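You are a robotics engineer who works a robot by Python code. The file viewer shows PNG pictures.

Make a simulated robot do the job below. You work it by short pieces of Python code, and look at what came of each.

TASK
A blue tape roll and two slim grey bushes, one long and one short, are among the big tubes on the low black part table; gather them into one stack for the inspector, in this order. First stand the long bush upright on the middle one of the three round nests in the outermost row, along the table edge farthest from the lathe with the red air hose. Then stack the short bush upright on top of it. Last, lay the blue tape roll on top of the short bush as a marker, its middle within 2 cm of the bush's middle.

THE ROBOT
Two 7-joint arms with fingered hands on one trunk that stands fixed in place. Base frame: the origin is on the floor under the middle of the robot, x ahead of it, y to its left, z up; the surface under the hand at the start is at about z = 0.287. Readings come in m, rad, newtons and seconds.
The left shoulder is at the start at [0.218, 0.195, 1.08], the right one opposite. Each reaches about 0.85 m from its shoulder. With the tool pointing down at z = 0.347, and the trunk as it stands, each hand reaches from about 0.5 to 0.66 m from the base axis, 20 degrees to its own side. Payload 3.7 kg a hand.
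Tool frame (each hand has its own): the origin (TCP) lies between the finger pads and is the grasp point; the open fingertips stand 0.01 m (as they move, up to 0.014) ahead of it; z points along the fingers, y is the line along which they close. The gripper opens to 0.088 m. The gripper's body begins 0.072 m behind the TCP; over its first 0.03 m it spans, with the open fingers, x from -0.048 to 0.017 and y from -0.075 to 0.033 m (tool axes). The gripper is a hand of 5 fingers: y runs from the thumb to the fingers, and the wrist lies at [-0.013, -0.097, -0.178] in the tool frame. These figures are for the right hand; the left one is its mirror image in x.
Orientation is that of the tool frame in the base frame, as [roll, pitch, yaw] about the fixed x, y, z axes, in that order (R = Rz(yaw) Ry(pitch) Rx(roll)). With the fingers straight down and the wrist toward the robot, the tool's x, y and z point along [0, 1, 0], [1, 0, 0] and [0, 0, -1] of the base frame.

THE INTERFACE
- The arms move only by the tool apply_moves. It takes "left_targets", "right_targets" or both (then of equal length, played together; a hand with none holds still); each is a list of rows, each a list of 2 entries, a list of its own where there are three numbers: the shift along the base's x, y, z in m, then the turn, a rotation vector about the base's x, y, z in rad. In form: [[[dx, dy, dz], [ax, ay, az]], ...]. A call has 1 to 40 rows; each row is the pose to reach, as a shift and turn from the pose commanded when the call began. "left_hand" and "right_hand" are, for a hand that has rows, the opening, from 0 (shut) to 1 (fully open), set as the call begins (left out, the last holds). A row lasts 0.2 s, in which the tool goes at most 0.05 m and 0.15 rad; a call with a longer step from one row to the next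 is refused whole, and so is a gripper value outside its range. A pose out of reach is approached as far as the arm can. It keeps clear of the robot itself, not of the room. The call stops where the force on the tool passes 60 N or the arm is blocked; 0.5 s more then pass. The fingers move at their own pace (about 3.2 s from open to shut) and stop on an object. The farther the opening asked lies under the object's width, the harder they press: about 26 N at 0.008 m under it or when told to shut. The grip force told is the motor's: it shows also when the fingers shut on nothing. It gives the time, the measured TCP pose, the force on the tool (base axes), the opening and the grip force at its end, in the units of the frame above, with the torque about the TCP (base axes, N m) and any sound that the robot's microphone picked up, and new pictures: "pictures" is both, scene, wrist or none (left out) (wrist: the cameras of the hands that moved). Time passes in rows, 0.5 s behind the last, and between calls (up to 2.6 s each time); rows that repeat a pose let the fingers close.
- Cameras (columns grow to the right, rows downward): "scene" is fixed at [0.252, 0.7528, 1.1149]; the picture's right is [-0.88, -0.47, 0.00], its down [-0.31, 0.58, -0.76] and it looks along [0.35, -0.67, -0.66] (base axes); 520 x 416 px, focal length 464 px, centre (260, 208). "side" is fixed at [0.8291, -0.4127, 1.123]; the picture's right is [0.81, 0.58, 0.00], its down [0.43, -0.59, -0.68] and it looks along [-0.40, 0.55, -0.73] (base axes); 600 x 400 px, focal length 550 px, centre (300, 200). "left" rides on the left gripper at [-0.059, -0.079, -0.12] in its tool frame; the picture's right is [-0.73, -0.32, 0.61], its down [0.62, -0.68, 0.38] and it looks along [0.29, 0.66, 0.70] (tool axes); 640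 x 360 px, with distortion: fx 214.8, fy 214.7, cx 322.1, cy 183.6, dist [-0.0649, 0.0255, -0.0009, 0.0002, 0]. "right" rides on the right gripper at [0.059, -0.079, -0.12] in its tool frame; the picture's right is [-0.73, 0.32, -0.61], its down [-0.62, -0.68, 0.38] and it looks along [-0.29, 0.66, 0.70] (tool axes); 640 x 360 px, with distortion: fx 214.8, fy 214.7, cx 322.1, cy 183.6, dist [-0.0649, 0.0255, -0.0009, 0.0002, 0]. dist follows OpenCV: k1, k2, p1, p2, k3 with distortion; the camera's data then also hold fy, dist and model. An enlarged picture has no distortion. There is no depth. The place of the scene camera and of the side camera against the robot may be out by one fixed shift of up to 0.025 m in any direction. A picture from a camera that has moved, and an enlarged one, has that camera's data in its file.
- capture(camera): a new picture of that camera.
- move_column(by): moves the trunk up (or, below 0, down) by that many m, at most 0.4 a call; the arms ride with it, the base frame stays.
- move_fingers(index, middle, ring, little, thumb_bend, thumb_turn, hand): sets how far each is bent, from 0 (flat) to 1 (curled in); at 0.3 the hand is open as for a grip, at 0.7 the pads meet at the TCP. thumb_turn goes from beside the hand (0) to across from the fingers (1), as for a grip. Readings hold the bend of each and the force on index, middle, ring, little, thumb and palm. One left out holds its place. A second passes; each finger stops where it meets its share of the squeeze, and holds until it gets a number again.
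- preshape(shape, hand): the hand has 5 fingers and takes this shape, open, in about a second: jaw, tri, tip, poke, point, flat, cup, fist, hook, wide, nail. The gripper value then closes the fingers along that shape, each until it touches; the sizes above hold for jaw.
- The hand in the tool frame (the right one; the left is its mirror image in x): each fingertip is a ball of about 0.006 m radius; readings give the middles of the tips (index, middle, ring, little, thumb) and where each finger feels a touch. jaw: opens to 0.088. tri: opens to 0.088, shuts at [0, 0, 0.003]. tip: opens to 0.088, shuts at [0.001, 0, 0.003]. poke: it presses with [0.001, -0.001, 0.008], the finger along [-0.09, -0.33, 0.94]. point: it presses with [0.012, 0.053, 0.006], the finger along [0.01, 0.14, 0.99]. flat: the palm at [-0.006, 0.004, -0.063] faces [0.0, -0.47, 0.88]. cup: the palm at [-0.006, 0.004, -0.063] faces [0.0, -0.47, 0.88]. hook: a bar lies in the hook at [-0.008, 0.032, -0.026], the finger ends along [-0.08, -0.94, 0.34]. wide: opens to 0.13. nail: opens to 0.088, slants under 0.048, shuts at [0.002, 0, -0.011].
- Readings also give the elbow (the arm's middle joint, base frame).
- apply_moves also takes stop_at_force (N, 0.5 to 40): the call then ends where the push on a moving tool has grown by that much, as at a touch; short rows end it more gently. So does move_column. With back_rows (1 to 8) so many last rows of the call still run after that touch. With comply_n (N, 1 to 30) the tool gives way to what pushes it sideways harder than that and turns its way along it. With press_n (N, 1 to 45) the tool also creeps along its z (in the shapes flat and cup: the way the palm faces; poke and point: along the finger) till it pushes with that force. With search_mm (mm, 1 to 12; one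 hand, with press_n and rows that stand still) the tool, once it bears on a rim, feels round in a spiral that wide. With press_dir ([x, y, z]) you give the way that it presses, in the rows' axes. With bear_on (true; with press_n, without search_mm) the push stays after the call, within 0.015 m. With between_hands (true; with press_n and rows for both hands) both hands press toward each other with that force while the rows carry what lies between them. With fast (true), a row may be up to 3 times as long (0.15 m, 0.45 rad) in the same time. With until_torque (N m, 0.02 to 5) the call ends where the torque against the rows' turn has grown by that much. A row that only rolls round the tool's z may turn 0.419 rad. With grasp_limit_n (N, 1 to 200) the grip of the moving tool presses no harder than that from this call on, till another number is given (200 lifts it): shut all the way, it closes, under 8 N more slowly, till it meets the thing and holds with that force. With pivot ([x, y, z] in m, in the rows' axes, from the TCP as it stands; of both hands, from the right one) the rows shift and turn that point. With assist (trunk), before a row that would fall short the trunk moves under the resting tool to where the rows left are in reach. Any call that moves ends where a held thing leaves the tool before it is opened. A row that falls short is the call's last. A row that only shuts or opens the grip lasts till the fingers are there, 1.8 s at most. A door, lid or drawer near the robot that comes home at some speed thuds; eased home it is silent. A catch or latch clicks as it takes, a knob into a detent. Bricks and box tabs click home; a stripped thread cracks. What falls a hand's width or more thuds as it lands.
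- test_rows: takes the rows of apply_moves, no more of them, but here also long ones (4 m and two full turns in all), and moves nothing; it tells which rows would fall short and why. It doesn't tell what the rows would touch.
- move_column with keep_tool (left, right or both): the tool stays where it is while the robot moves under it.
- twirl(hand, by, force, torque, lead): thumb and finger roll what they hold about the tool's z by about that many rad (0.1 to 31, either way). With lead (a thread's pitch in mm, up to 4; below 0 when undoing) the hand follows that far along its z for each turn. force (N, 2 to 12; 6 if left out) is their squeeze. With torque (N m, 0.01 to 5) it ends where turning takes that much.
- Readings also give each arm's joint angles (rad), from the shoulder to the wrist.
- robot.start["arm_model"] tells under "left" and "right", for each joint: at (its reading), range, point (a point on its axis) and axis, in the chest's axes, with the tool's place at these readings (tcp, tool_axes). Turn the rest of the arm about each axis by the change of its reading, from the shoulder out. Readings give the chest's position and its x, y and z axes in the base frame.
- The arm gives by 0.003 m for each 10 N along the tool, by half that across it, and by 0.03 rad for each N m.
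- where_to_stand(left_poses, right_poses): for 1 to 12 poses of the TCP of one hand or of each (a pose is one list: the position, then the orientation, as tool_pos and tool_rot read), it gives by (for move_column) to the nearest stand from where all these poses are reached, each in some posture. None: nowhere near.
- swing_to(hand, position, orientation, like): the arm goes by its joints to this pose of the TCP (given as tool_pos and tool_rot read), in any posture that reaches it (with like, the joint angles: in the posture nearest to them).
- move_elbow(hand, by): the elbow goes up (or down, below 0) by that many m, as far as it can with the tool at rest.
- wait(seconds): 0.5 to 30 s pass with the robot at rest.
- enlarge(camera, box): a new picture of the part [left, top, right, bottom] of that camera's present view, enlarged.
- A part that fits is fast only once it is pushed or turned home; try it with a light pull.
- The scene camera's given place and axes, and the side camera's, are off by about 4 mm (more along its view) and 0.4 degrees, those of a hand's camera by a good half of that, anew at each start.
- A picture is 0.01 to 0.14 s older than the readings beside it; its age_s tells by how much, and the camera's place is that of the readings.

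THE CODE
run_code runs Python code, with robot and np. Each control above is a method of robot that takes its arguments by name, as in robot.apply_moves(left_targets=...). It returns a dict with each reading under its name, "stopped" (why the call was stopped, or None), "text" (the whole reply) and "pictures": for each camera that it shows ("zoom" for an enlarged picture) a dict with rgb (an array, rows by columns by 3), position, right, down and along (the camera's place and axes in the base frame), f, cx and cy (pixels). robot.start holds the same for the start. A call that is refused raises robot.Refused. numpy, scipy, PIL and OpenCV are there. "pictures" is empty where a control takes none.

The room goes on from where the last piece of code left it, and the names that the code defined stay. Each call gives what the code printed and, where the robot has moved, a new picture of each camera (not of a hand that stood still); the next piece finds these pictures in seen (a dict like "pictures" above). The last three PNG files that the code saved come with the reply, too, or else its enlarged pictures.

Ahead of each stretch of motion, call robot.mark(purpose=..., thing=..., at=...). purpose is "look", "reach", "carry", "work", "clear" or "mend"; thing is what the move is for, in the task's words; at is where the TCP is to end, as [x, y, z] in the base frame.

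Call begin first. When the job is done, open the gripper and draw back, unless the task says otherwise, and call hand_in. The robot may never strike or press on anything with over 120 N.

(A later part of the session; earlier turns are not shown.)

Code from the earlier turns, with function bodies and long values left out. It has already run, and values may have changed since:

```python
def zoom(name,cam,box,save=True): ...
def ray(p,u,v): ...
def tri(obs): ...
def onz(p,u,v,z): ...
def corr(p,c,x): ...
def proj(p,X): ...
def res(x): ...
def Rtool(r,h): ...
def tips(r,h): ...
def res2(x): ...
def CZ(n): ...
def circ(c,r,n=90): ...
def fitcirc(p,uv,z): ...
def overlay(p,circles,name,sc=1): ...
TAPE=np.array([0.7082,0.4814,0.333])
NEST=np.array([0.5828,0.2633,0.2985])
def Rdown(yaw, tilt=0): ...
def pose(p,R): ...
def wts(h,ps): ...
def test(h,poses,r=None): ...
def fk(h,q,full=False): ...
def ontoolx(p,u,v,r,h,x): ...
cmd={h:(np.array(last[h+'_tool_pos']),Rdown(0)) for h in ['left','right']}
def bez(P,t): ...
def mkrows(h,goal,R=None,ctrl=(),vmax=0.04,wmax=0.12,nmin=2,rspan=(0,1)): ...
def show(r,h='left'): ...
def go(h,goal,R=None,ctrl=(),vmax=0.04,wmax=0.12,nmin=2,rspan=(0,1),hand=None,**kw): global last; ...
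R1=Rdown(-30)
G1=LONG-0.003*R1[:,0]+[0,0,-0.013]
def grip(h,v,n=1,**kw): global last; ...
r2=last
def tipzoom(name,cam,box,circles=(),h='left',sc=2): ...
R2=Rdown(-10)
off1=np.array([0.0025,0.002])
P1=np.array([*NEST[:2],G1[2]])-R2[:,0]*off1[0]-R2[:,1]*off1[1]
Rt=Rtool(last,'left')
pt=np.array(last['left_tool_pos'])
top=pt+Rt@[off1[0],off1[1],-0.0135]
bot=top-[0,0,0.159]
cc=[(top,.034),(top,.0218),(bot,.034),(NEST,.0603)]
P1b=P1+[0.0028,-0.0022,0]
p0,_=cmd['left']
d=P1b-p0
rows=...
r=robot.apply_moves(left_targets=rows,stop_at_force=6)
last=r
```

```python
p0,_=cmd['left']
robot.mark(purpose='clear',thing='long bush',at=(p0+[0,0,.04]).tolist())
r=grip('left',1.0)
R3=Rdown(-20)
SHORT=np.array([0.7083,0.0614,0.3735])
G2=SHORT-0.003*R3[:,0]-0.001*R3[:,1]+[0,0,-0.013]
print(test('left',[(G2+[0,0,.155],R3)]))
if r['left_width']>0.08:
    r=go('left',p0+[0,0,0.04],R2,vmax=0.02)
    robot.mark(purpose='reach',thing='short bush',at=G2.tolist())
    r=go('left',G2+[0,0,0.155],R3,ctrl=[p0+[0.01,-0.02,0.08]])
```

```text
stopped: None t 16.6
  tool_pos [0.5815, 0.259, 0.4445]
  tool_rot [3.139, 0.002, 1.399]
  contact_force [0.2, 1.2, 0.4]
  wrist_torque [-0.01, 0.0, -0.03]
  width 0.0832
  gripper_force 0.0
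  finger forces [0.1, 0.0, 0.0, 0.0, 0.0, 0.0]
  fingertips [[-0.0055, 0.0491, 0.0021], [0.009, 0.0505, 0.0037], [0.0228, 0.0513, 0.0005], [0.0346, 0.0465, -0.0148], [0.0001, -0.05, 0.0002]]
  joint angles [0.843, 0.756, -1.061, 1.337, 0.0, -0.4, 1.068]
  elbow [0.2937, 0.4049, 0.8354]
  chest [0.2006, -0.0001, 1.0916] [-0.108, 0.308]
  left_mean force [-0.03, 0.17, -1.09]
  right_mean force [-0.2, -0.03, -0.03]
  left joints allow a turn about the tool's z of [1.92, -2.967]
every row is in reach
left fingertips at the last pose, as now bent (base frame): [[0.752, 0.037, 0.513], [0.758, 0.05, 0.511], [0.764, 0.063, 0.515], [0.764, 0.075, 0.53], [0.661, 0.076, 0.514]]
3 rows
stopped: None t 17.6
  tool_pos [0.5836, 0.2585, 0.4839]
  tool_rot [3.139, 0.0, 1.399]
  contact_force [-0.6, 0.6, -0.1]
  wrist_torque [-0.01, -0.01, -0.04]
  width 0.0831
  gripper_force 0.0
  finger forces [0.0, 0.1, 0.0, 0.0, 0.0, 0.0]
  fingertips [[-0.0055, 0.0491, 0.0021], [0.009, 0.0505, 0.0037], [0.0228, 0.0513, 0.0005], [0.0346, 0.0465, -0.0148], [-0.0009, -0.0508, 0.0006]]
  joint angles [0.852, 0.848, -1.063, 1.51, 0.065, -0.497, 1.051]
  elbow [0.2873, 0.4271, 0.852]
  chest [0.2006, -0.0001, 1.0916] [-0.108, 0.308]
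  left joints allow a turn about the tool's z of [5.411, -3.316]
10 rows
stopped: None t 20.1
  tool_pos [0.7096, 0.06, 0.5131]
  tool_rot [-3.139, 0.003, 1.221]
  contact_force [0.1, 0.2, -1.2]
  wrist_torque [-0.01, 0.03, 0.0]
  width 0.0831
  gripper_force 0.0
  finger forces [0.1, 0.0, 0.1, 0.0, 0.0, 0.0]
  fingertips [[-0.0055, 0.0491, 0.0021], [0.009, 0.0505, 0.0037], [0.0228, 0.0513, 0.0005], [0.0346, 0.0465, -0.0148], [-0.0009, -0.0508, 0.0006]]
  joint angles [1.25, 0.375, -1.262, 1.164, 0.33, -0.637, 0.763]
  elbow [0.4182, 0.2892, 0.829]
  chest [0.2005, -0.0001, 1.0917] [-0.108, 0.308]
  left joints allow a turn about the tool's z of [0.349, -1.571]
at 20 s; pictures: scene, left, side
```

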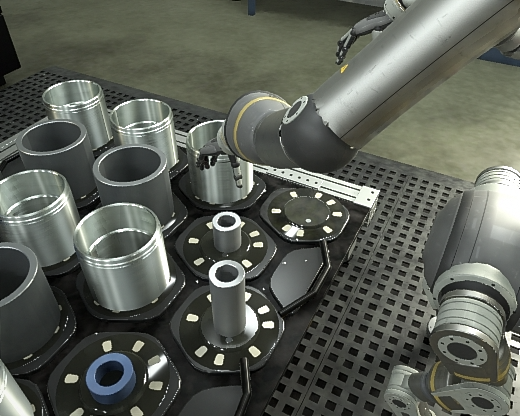

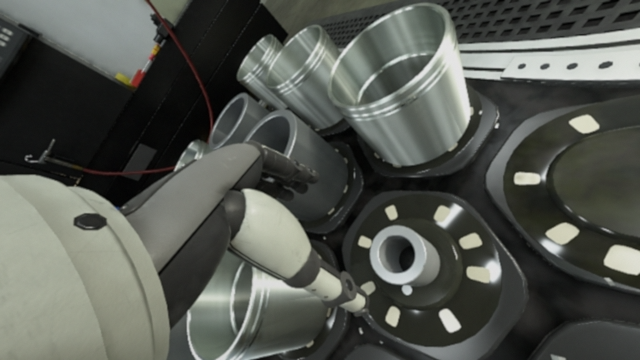

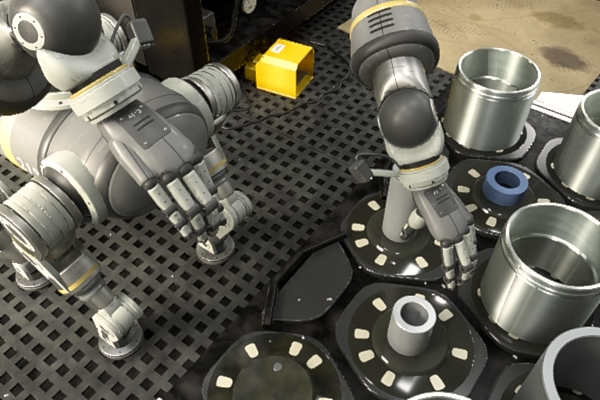

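```python
tipzoom('scene_l1','scene',[170,240,290,360],[([*NEST[:2],.458],.034),([*NEST[:2],.458],.0218),(NEST,.034)])
r=robot.move_column(by=-0.108);last=r;show(r);show(r,'right');print(r['chest axes'])
cmd['left']=(np.array(r['left_tool_pos']),R3)
cc=[(SHORT,.034),(SHORT,.0218),([*SHORT[:2],NEST[2]],.034)]
tipzoom('left_s1','left',[290,170,470,320],cc)
```

```text
scene_l1 (416, 520, 3) 1609.5 364.0 -110.9 [ 0.3523 -0.6679 -0.6555]
stopped: None t 21.5
  tool_pos [0.7078, 0.0586, 0.4469]
  tool_rot [-3.142, -0.001, 1.222]
  contact_force [-0.5, 0.1, 0.4]
  wrist_torque [-0.01, -0.03, 0.04]
  width 0.0832
  gripper_force 0.1
  finger forces [0.0, 0.1, 0.0, 0.0, 0.1, 0.1]
  fingertips [[-0.0055, 0.0491, 0.0021], [0.009, 0.0505, 0.0037], [0.0228, 0.0513, 0.0005], [0.0346, 0.0465, -0.0148], [-0.0009, -0.0508, 0.0006]]
  joint angles [1.342, 0.447, -1.178, 1.389, 0.199, -0.747, 0.808]
  elbow [0.431, 0.3149, 0.738]
  chest [0.2511, -0.0005, 1.0189] [-0.037, 0.378]
  left hand out of reach, approached as far as the arm can row 1 (row 1: the arm would meet the robot's body; short by 0.037 m and 0.0 rad)
  the right hand was carried 0.028 m aside 
stopped: None t 21.5
  tool_pos [0.476, -0.177, 0.601]
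  tool_rot [-2.983, -0.001, 1.57]
  contact_force [-0.2, -0.6, 0.6]
  wrist_torque [-0.03, -0.01, -0.03]
  width 0.0877
  gripper_force 0.0
  finger forces [0.0, 0.0, 0.1, 0.0, 0.1, 0.0]
  fingertips [[0.0053, 0.0493, 0.0021], [-0.0095, 0.0503, 0.0036], [-0.0234, 0.0507, 0.0], [-0.0365, 0.048, -0.016], [0.0001, -0.05, 0.0007]]
  joint angles [0.302, 0.339, -0.178, 2.508, 0.021, -1.454, 0.377]
  elbow [0.1274, -0.3015, 0.7184]
  chest [0.2511, -0.0005, 1.0189] [-0.037, 0.378]
  left hand out of reach, approached as far as the arm can row 1 (row 1: the arm would meet the robot's body; short by 0.037 m and 0.0 rad)
  the right hand was carried 0.028 m aside 
[[0.6722, 0.0, -0.7404], [0.0, 1.0, 0.0], [0.7404, 0.0, 0.6722]]
left_s1 (358, 640, 3) 493.1 181.0 31.7 [ 0.7167  0.0462 -0.6959]
at 21 s; pictures: scene, right, left, side, scene_l1.png, left_s1.png
```

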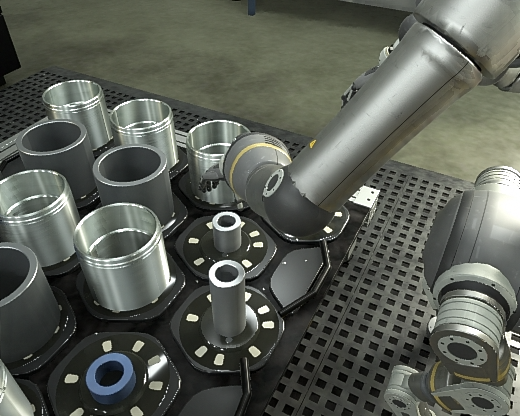

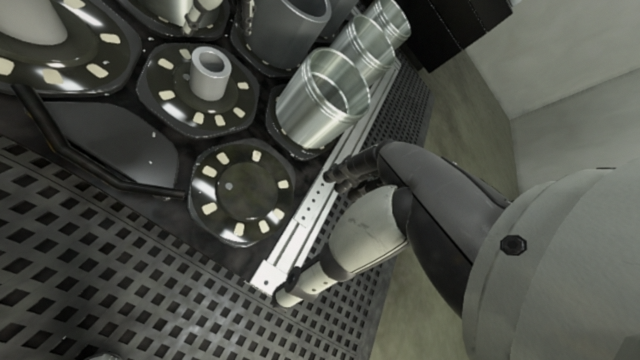

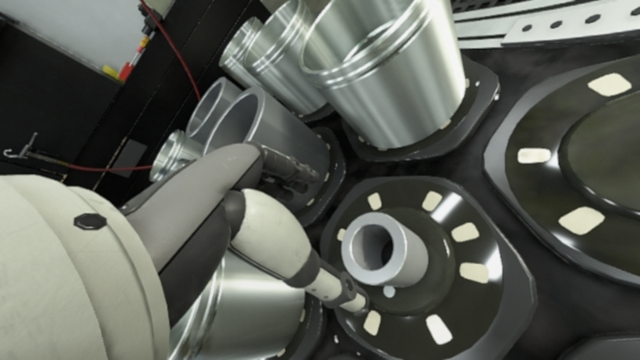

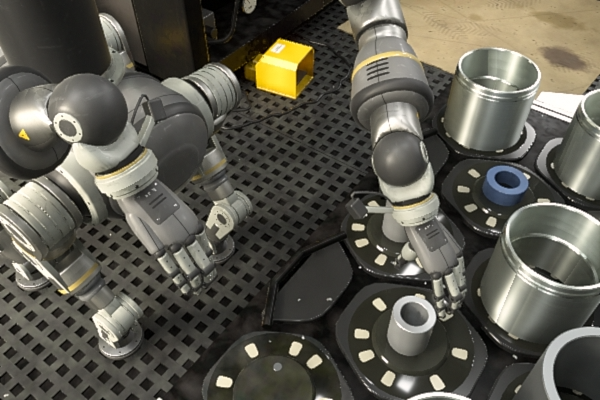

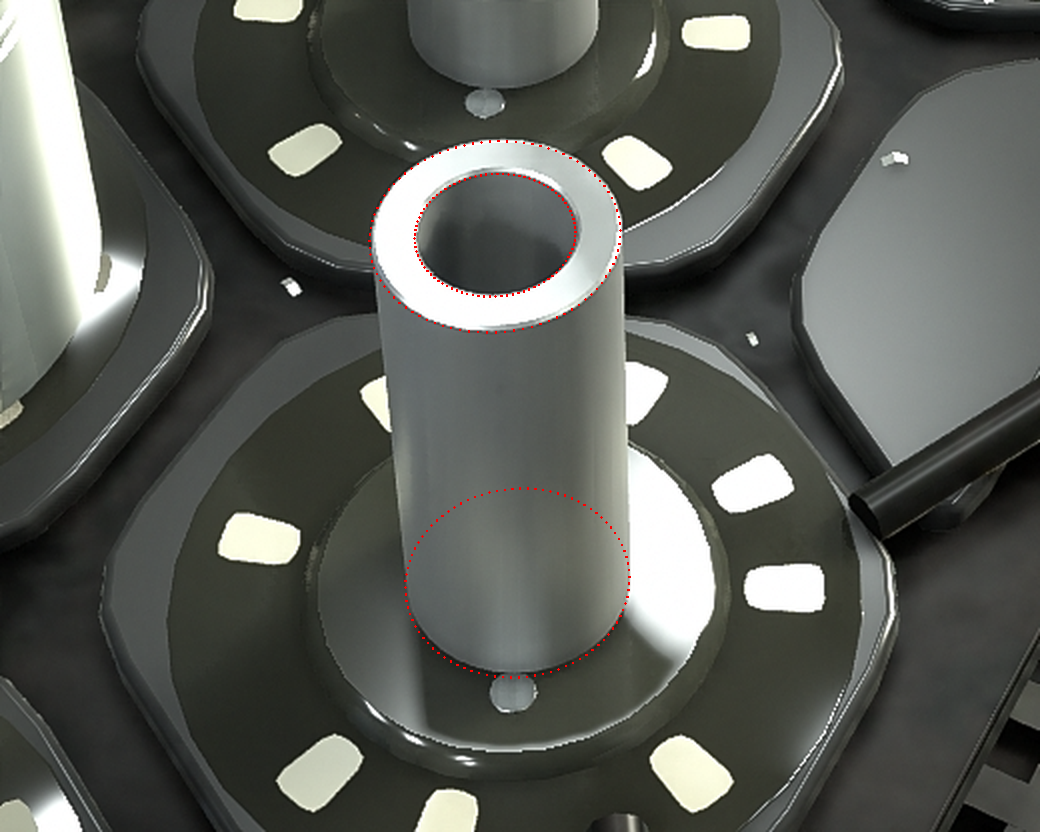

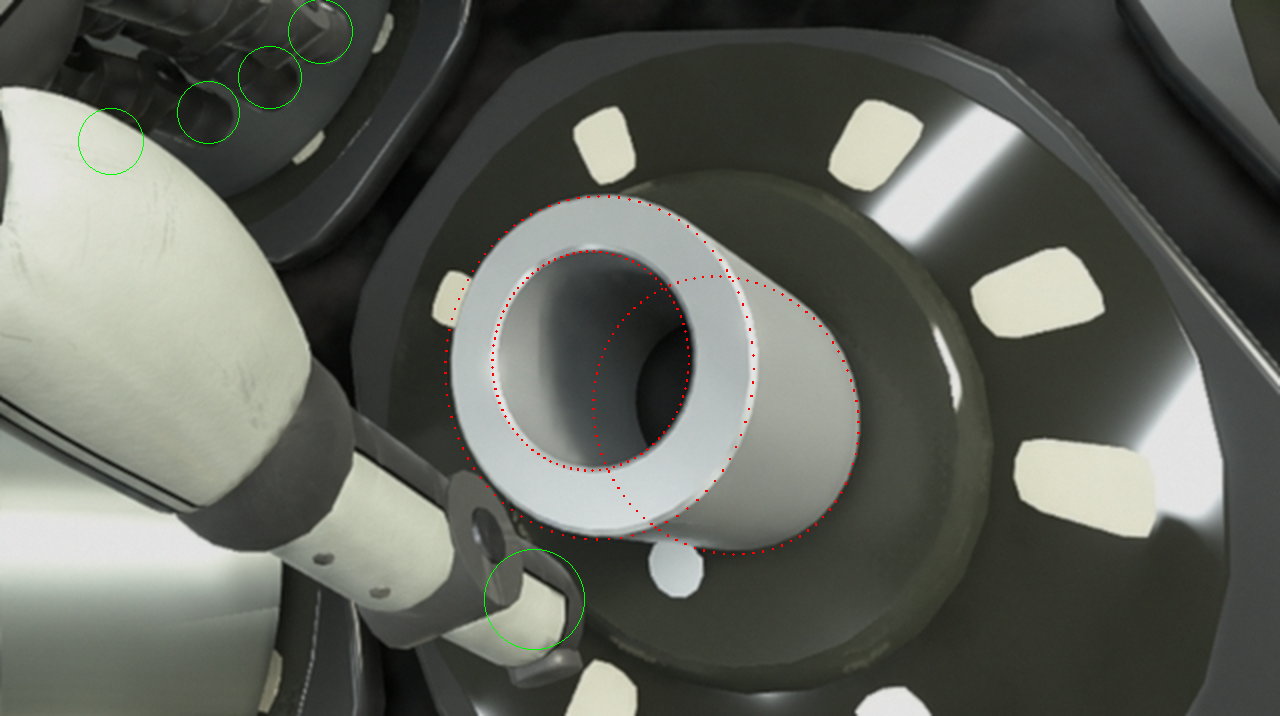

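```python
STK=np.array([0.5832,0.2626])
print(test('left',[(G2,R3),(G2+[0,0,.1],R3),([.68,.11,.56],R3),([*STK,.555],R2),([*STK,.52],R2),([*STK,.60],Rdown(10))]))
for yaw,tilt in [(30,0),(30,10),(45,0),(15,0)]:
    print(yaw,tilt,test('left',[([*STK,.56],R2),(TAPE+[0,0,.15],Rdown(yaw,tilt)),(TAPE+[0,0,-.012],Rdown(yaw,tilt))]).split('\n')[0])
u=Rdown(33)[:,1]
print('wall',test('left',[([*STK,.56],R2),(TAPE-.034*u+[0,0,.15],Rdown(33)),(TAPE-.034*u+[0,0,-.012],Rdown(33))]).split('\n')[0])
print(wts('left',[pose(TAPE+[0,0,-.012],Rdown(30))]))
for P in [[.56,-.2,.6],[.53,-.2,.57],[.6,-.22,.6]]:
    print(P,robot.where_to_stand(left_poses=[pose(TAPE+[0,0,-.012],Rdown(30))],right_poses=[pose(P,Rdown(0))])['text'])
```

```text
every row is in reach
left fingertips at the last pose, as now bent (base frame): [[0.632, 0.266, 0.595], [0.631, 0.28, 0.593], [0.629, 0.294, 0.597], [0.623, 0.305, 0.612], [0.533, 0.254, 0.596]]
30 0 left hand would fall short: row 3 (row 3: the arm is stretched; short by 0.033 m and 0.0 rad; no clear posture reaches the last pose from here; with assist the robot looks for a place from which the rows are in reach)
30 10 left hand would fall short: row 3 (row 3: the arm is stretched; short by 0.028 m and 0.0 rad; no clear posture reaches the last pose from here; with assist the robot looks for a place from which the rows are in reach)
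45 0 left hand would fall short: row 3 (row 3: the arm is stretched; short by 0.03 m and 0.0 rad; no clear posture reaches the last pose from here; with assist the robot looks for a place from which the rows are in reach)
15 0 left hand would fall short: row 3 (row 3: the arm is stretched; short by 0.046 m and 0.0 rad; no clear posture reaches the last pose from here; with assist the robot looks for a place from which the rows are in reach)
wall every row is in reach
by: None
[0.56, -0.2, 0.6] by: None
[0.53, -0.2, 0.57] by: None
[0.6, -0.22, 0.6] by: None
at 21 s; pictures: scene, side
```

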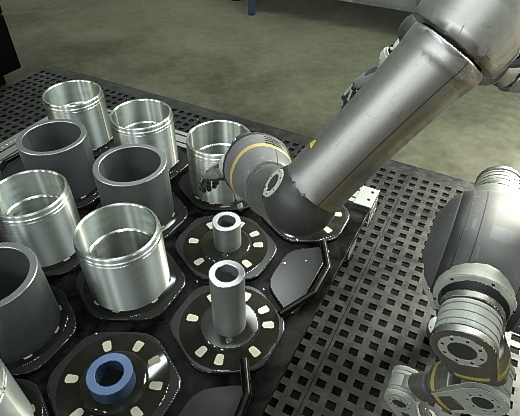

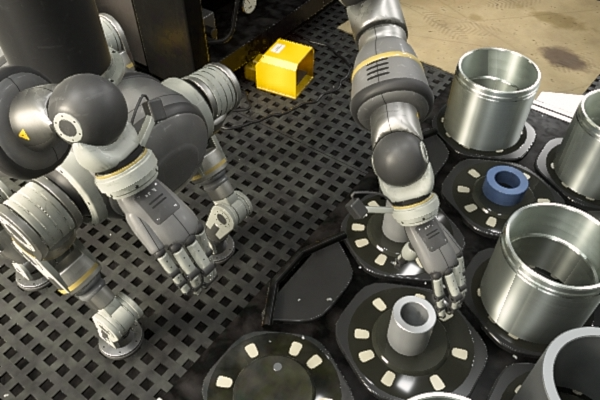

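```python
G2=SHORT-0.003*R3[:,0]-0.0015*R3[:,1]+[0,0,-0.0135]
r=go('left',G2,R3,vmax=0.028,hand=1.0)
if r['stopped'] is None and max(r['left_finger forces'])<3 and np.linalg.norm(np.array(r['left_tool_pos'])-G2)<0.005:
    r=grip('left',0.0)
r4=last
```

```text
5 rows
stopped: None t 22.9
  tool_pos [0.7062, 0.0599, 0.3583]
  tool_rot [-3.14, 0.001, 1.222]
  contact_force [-0.8, -0.1, -0.4]
  wrist_torque [-0.01, 0.04, 0.01]
  width 0.0832
  gripper_force 0.0
  finger forces [0.0, 0.0, 0.0, 0.0, 0.0, 0.1]
  fingertips [[-0.0055, 0.0491, 0.0021], [0.009, 0.0505, 0.0037], [0.0228, 0.0513, 0.0005], [0.0346, 0.0465, -0.0148], [-0.0009, -0.0508, 0.0006]]
  joint angles [1.3, 0.276, -1.164, 0.965, 0.113, -0.464, 0.798]
  elbow [0.4252, 0.2602, 0.7183]
  chest [0.2515, -0.0005, 1.0187] [-0.037, 0.378]
  left joints allow a turn about the tool's z of [0.349, -1.396]
stopped: None t 24.7
  tool_pos [0.7057, 0.06, 0.3587]
  tool_rot [-3.134, 0.002, 1.223]
  contact_force [0.0, 0.5, 1.1]
  wrist_torque [0.06, 0.2, 0.02]
  width 0.057
  gripper_force 26.1
  finger forces [19.9, 6.7, 0.0, 0.0, 26.6, 0.0]
  fingertips [[-0.0047, 0.0409, 0.0052], [0.0101, 0.0369, 0.0035], [0.0228, 0.0367, 0.0005], [0.0357, 0.0379, -0.0112], [0.0002, -0.0335, 0.0025]]
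  joint angles [1.304, 0.276, -1.168, 0.969, 0.122, -0.471, 0.794]
  elbow [0.4232, 0.2588, 0.7191]
  chest [0.2514, -0.0005, 1.0188] [-0.037, 0.378]
  left_mean force [0.12, -0.15, 0.5]
  left_touch [[-0.0062, 0.0315, -0.0149], [0.0095, 0.0337, 0.0033], None, None, [-0.0004, -0.0301, 0.0025]]
  right_mean force [-0.07, 0.23, 0.06]
  left joints allow a turn about the tool's z of [0.349, -1.396]
at 25 s; pictures: scene, left, side
```

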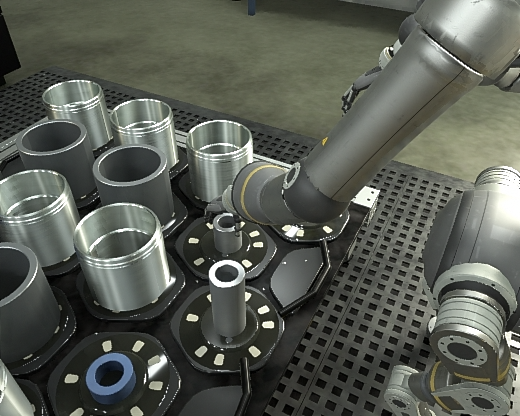

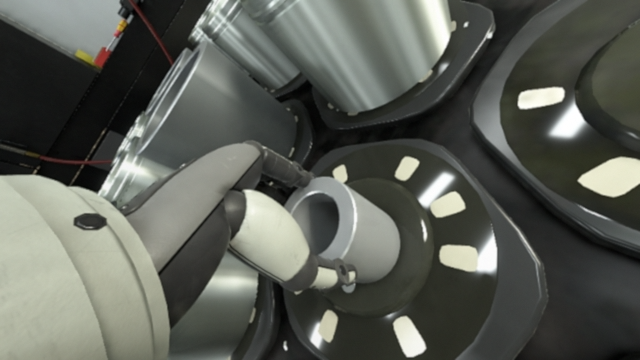

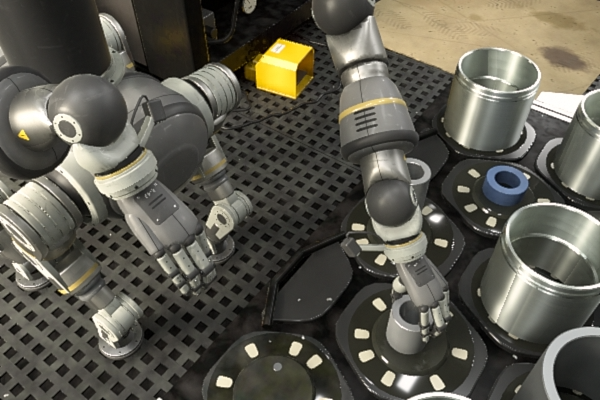

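```python
zoom('left_s2','left',[260,150,440,300],False)
robot.mark(purpose='carry',thing='short bush',at=[STK[0]-.002,STK[1]-.002,0.519])
r=go('left',G2+[0,0,0.05],R3,vmax=0.016)
Rt=Rtool(last,'left');pt=np.array(last['left_tool_pos'])
top=pt+Rt@[.003,.0015,-0.0148];bot=top-[0,0,0.074]
cc=[(top,.034),(top,.0218),(bot,.034)]
tipzoom('left_s3','left',[260,150,440,300],cc);tipzoom('scene_s3','scene',[180,170,280,260],cc);tipzoom('side_s3','side',[365,260,465,360],cc)
```

```text
left_s2 (358, 640, 3) 498.1 252.5 79.2 [ 0.712   0.0484 -0.7005]
5 rows
stopped: None t 26.2
  tool_pos [0.7065, 0.0584, 0.4068]
  tool_rot [-3.139, 0.0, 1.222]
  contact_force [-0.6, 0.5, -3.8]
  wrist_torque [-0.01, 0.0, 0.01]
  width 0.0552
  gripper_force 25.9
  finger forces [18.8, 7.0, 0.1, 0.1, 25.6, 0.0]
  fingertips [[-0.0047, 0.0409, 0.0052], [0.0101, 0.0369, 0.0035], [0.0229, 0.0357, 0.0002], [0.0357, 0.0379, -0.0112], [0.0002, -0.0335, 0.0025]]
  joint angles [1.316, 0.384, -1.176, 1.23, 0.159, -0.637, 0.806]
  elbow [0.4221, 0.2918, 0.7262]
  chest [0.2527, 0.0012, 1.0198] [-0.037, 0.378]
  left_touch [[-0.0062, 0.0318, -0.0138], [0.0094, 0.0328, 0.0027], None, None, [-0.0001, -0.03, 0.004]]
  left joints allow a turn about the tool's z of [0.524, -1.745]
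left_s3 (358, 640, 3) 498.1 252.5 79.2 [ 0.715   0.0466 -0.6976]
scene_s3 (416, 520, 3) 2145.9 398.7 175.6 [ 0.3523 -0.6679 -0.6555]
side_s3 (400, 600, 3) 2198.0 -160.0 -240.0 [-0.3972  0.5529 -0.7325]
at 26 s; pictures: scene, left, side, left_s3.png, scene_s3.png, side_s3.png
```

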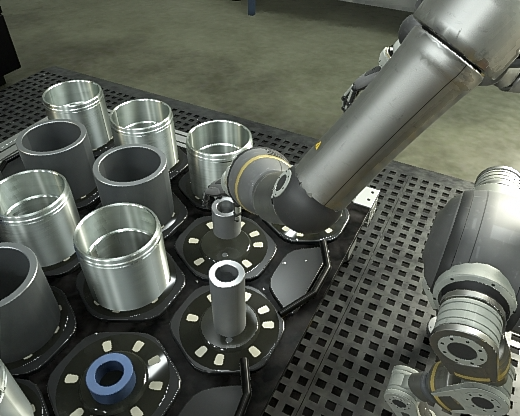

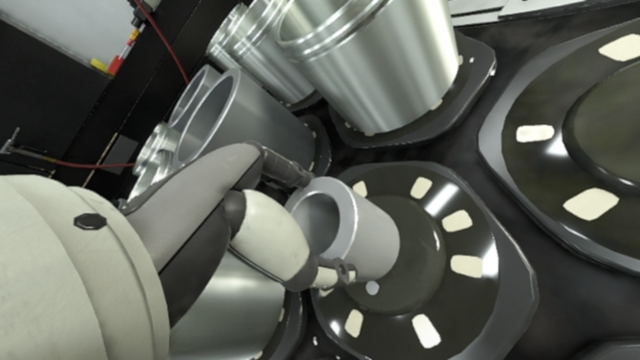

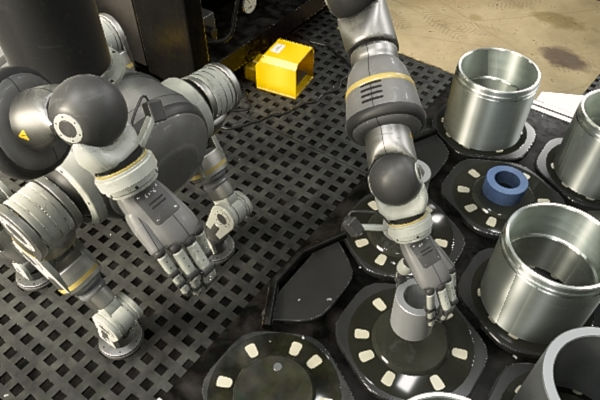

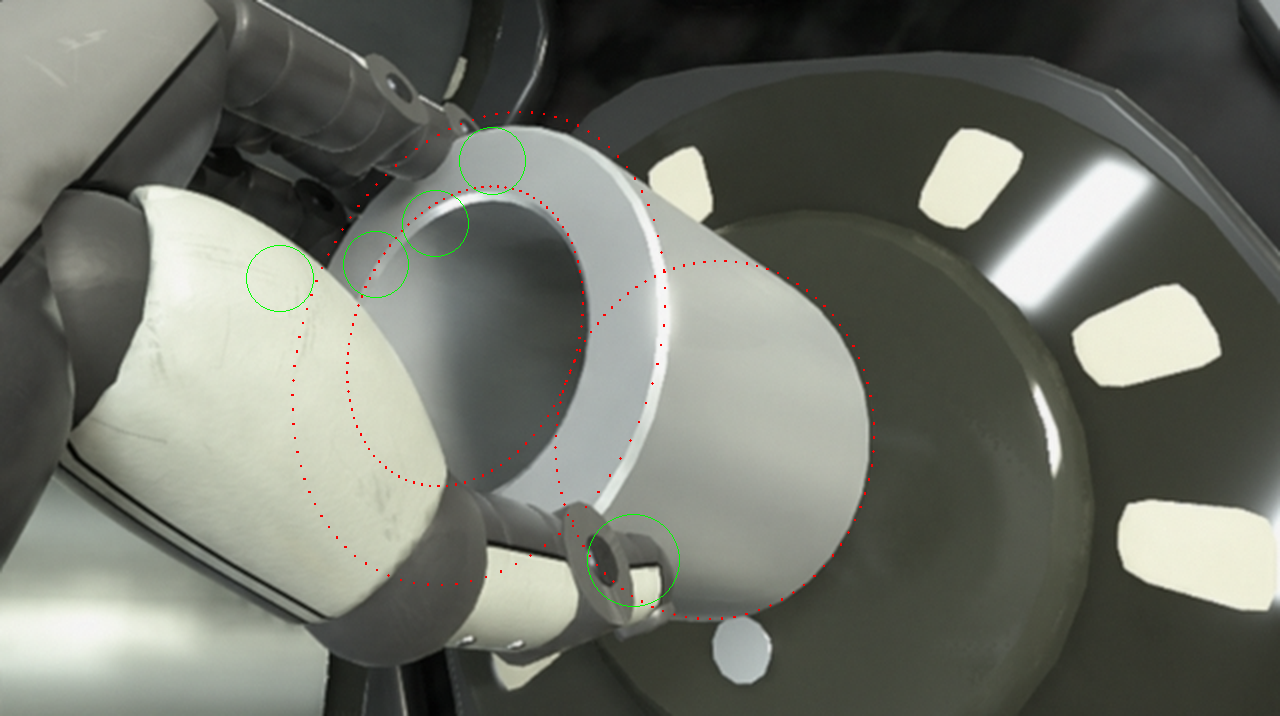

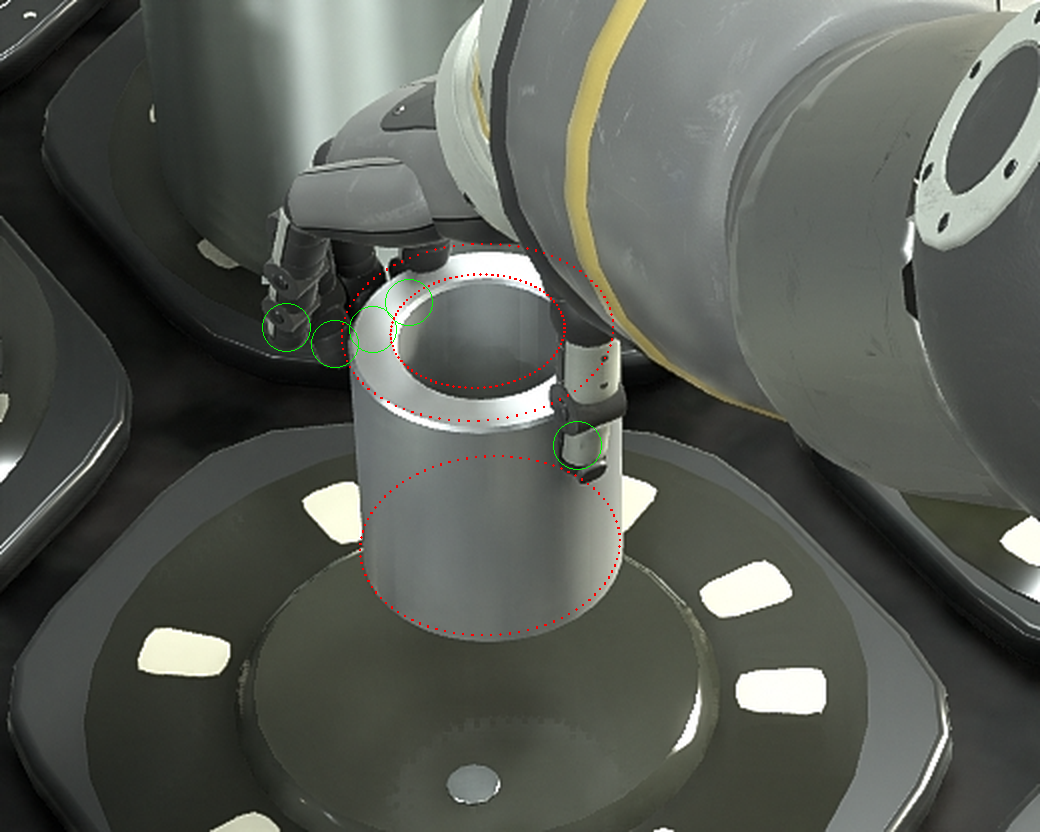

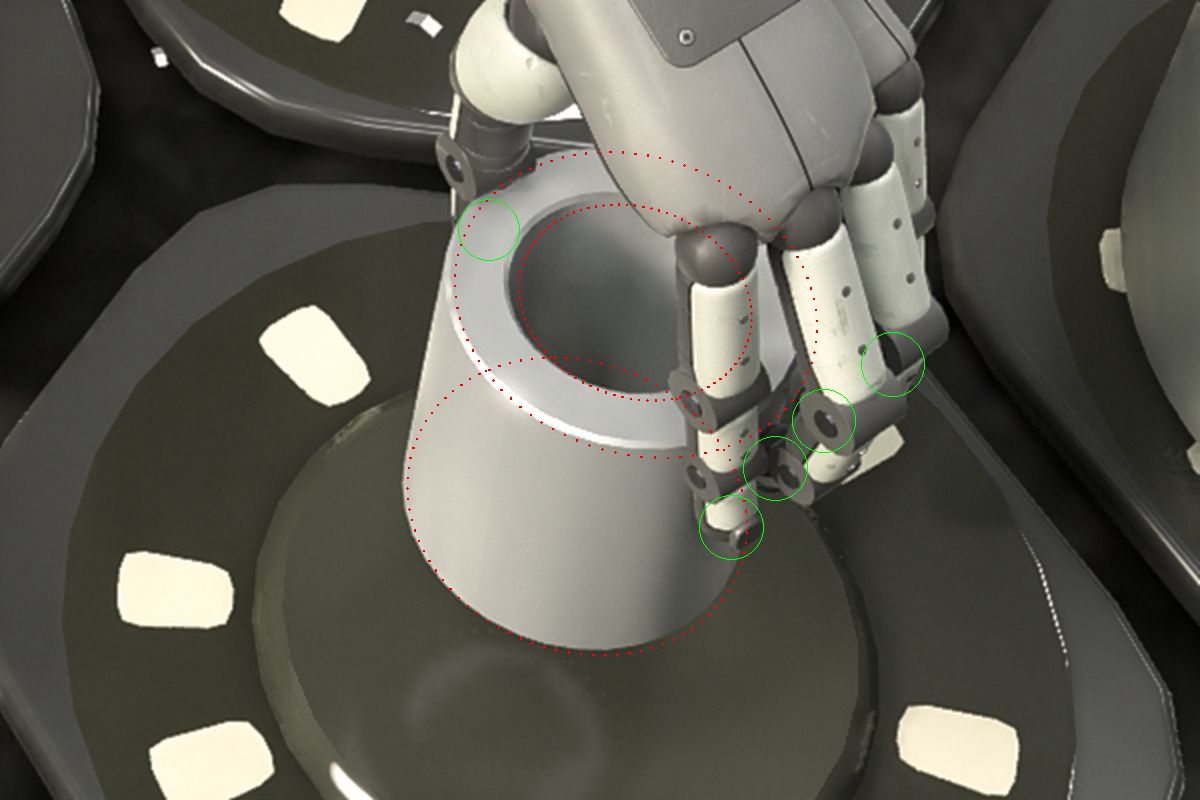

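```python
off2=np.array([0.003,0.0003])
P2=np.array([*STK,0.5178])-R2[:,0]*off2[0]-R2[:,1]*off2[1]
ctrl=[[0.70,0.07,0.56],[0.60,0.23,0.60]]
rows,_=mkrows('left',P2+[0,0,.015],R2,ctrl,0.035)
for a,b in rows:
    q=cmd['left'][0]+a;print(q.round(3),round(np.linalg.norm(q[:2]-STK)-.068,3),round(q[2]-P2[2],3))
r=go('left',P2+[0,0,0.015],R2,ctrl=ctrl,vmax=0.035)
Rt=Rtool(last,'left');pt=np.array(last['left_tool_pos'])
top=pt+Rt@[*off2,-0.0145];bot=top-[0,0,0.074]
cc=[(top,.034),(top,.0218),(bot,.034),([*STK,.458],.034)]
tipzoom('left_s4','left',[260,150,440,300],cc);tipzoom('scene_s4','scene',[175,210,275,310],cc);tipzoom('side_s4','side',[365,95,465,195],cc)
```

```text
[0.706 0.059 0.414] 0.169 -0.104
[0.705 0.061 0.426] 0.168 -0.092
[0.703 0.064 0.444] 0.164 -0.074
[0.699 0.071 0.466] 0.155 -0.052
[0.692 0.083 0.49 ] 0.142 -0.028
[0.681 0.099 0.513] 0.122 -0.005
[0.668 0.121 0.533] 0.098 0.016
[0.653 0.145 0.549] 0.069 0.031
[0.637 0.171 0.56 ] 0.038 0.042
[0.621 0.196 0.564] 0.008 0.046
[0.607 0.22  0.563] -0.019 0.045
[0.595 0.239 0.556] -0.041 0.038
[0.587 0.252 0.545] -0.056 0.028
[0.583 0.258 0.536] -0.063 0.019
[0.582 0.26  0.533] -0.065 0.015
15 rows
stopped: None t 29.6
  tool_pos [0.582, 0.2603, 0.5311]
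  tool_rot [-3.14, 0.002, 1.398]
  contact_force [-0.1, -0.6, -4.3]
  wrist_torque [0.01, 0.03, 0.04]
  width 0.0551
  gripper_force 26.3
  finger forces [18.8, 7.0, 0.1, 0.1, 25.5, 0.1]
  fingertips [[-0.0047, 0.0409, 0.0052], [0.0101, 0.0369, 0.0035], [0.0229, 0.0357, 0.0002], [0.0357, 0.0379, -0.0112], [0.0002, -0.0335, 0.0025]]
  joint angles [1.0, 1.169, -1.0, 2.061, 0.117, -0.749, 1.141]
  elbow [0.3078, 0.4924, 0.8548]
  chest [0.2528, 0.0014, 1.0194] [-0.037, 0.378]
  left_touch [[-0.0056, 0.0314, -0.0139], [0.0094, 0.033, 0.0027], None, None, [-0.0007, -0.0294, 0.0032]]
  left joints allow a turn about the tool's z of [0.524, -1.745]
left_s4 (358, 640, 3) 498.1 252.5 79.2 [ 0.6975  0.1743 -0.695 ]
scene_s4 (416, 520, 3) 1931.4 405.6 -8.3 [ 0.3523 -0.6679 -0.6555]
side_s4 (400, 600, 3) 2198.0 -160.0 420.0 [-0.3972  0.5529 -0.7325]
at 30 s; pictures: scene, left, side, left_s4.png, scene_s4.png, side_s4.png
```

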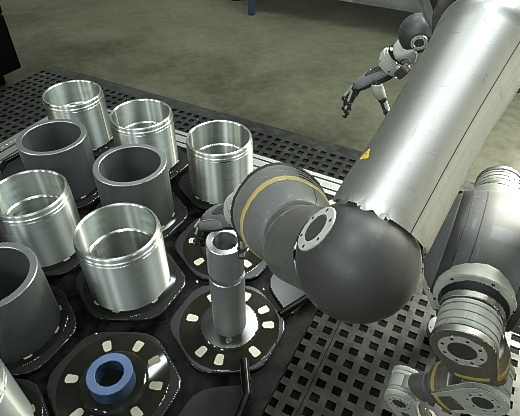

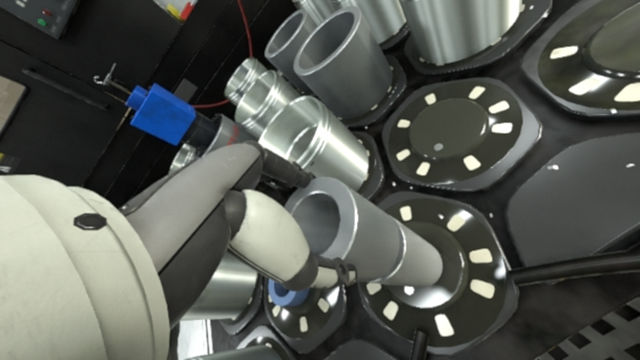

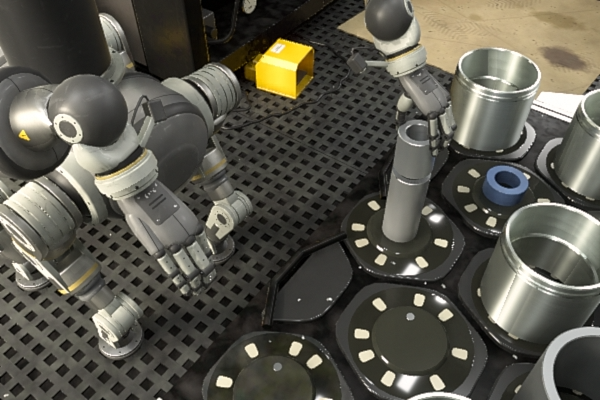

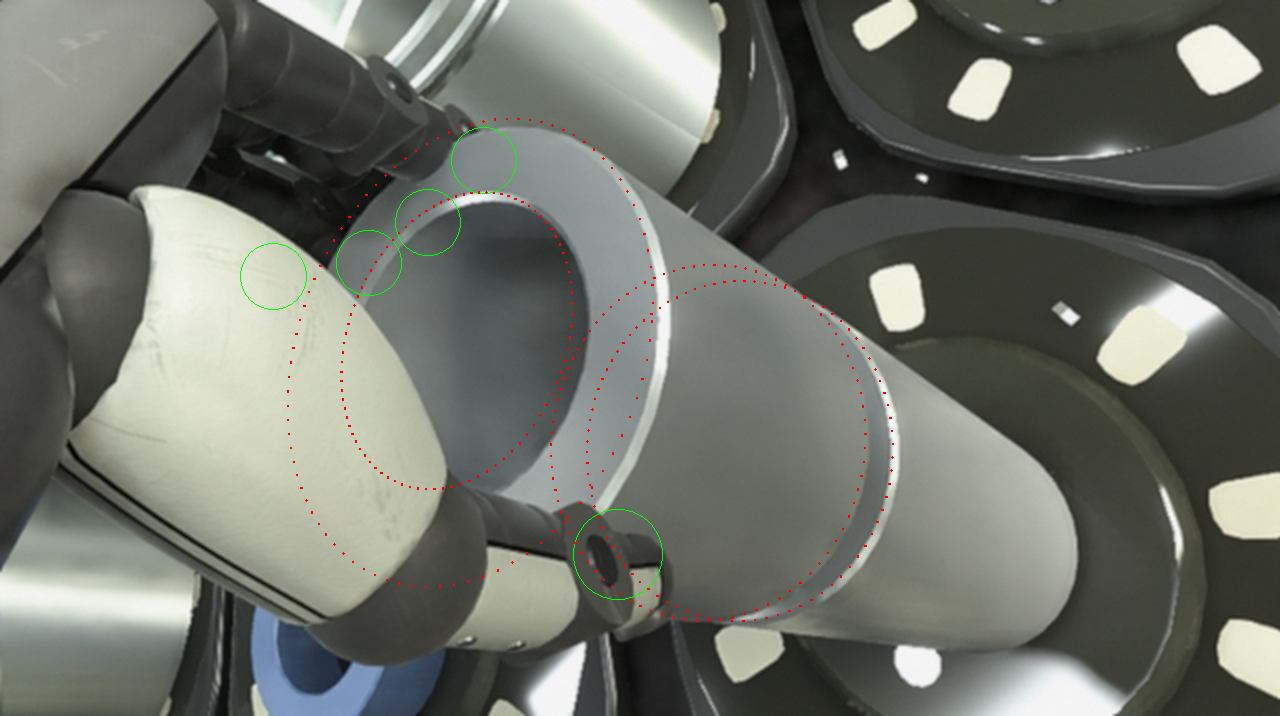

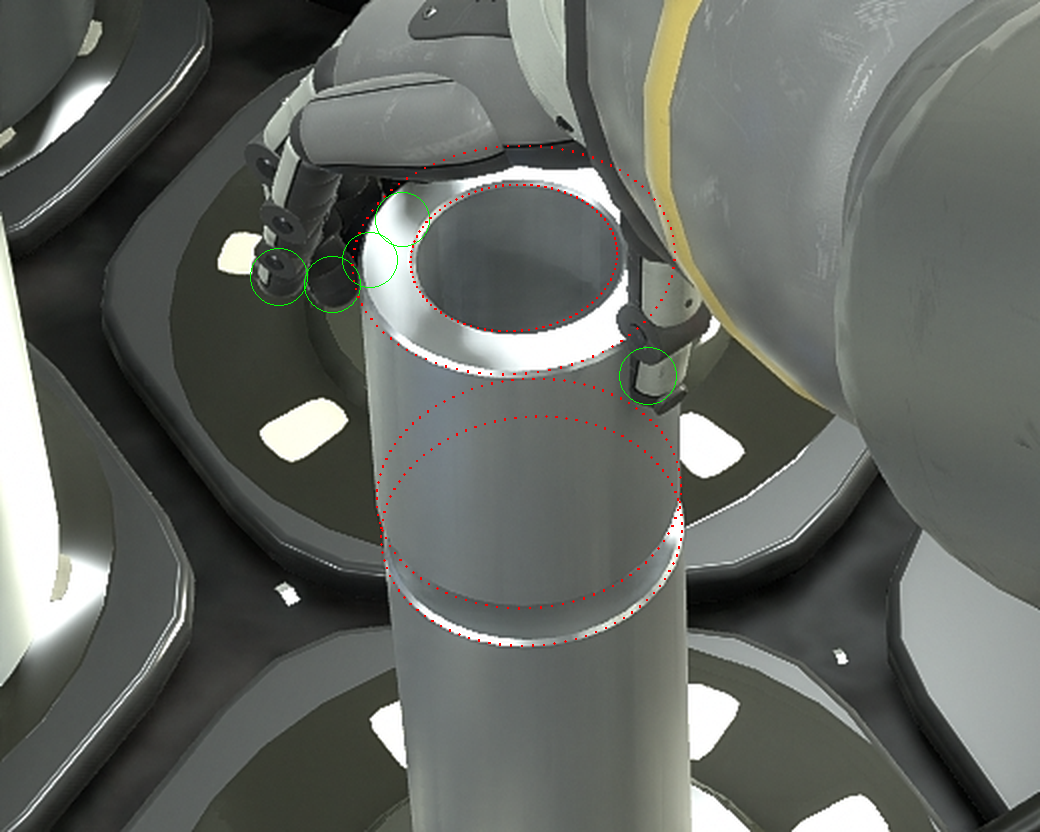

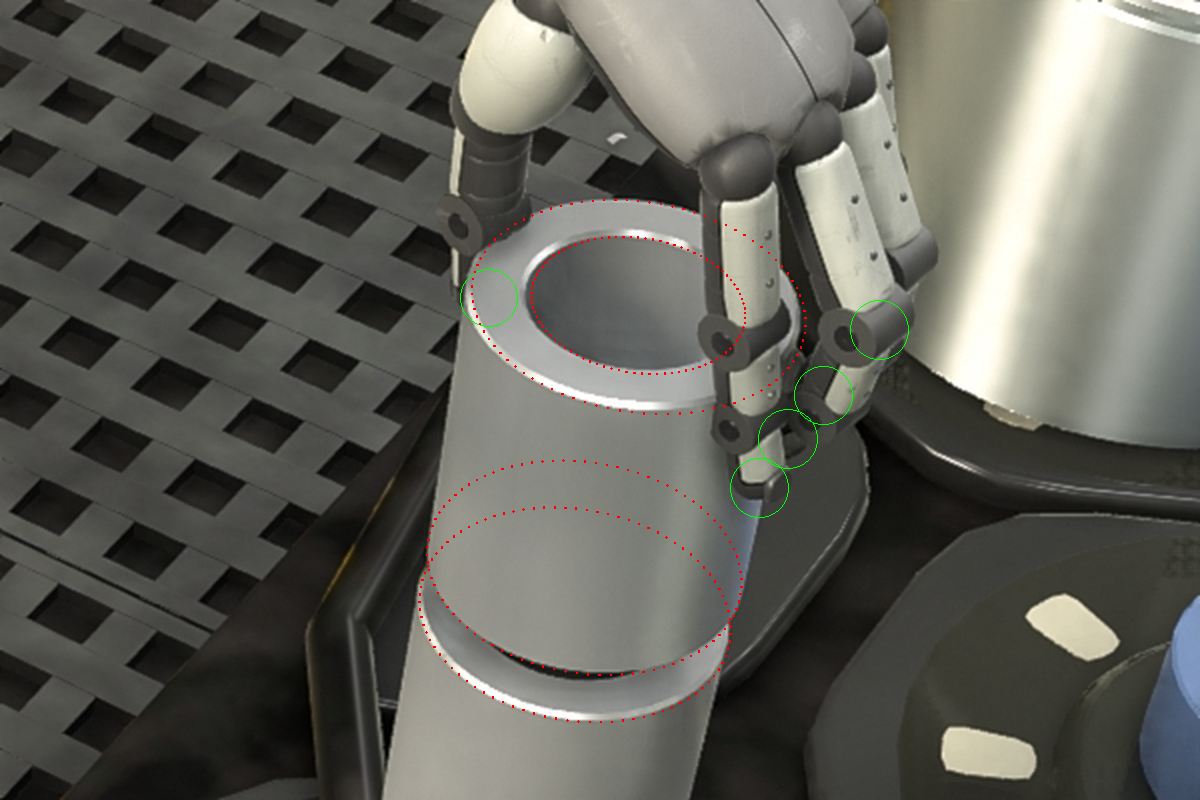

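```python
rows=[[[0,0,z],[0,0,0]] for z in [-.004,-.008,-.011,-.0125,-.0138,-.015,-.0162,-.0174,-.0186]]
r=robot.apply_moves(left_targets=rows,stop_at_force=4.5);last=r;show(r)
cmd['left']=(np.array(r['left_tool_pos']),R2)
cc=[([*STK,.532],.034),([*STK,.458],.034)]
tipzoom('scene_s5','scene',[175,210,275,310],cc);tipzoom('side_s5','side',[365,95,465,195],cc)
```

```text
stopped: stopped in row 6 (left hand): the force on the tool changed by as much as was asked; the commanded pose now lies on the row's line, as far along as the tool got t 31.2
  tool_pos [0.5829, 0.2601, 0.5203]
  tool_rot [-3.138, 0.0, 1.398]
  contact_force [0.4, -0.3, -1.6]
  wrist_torque [0.03, 0.09, 0.03]
  width 0.0551
  gripper_force 25.9
  finger forces [19.1, 7.0, 0.0, 0.1, 26.2, 0.1]
  fingertips [[-0.0047, 0.0409, 0.0052], [0.0101, 0.0369, 0.0035], [0.0229, 0.0357, 0.0002], [0.0357, 0.0379, -0.0112], [0.0002, -0.0335, 0.0025]]
  joint angles [0.991, 1.143, -1.0, 2.021, 0.103, -0.731, 1.136]
  elbow [0.3098, 0.4892, 0.8447]
  chest [0.2528, 0.0013, 1.0194] [-0.037, 0.379]
  left_touch [[-0.0061, 0.0318, -0.0141], [0.0085, 0.0327, 0.0024], None, None, [-0.0006, -0.0295, 0.0035]]
  left joints allow a turn about the tool's z of [0.524, -1.745]
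  stopped in row 6 (left hand) the force on the tool changed by as much as was asked; the commanded pose now lies on the row's line, as far along as the tool got
scene_s5 (416, 520, 3) 1931.4 405.6 -8.3 [ 0.3523 -0.6679 -0.6555]
side_s5 (400, 600, 3) 2198.0 -160.0 420.0 [-0.3972  0.5529 -0.7325]
at 31 s; pictures: scene, left, side, scene_s5.png, side_s5.png
```

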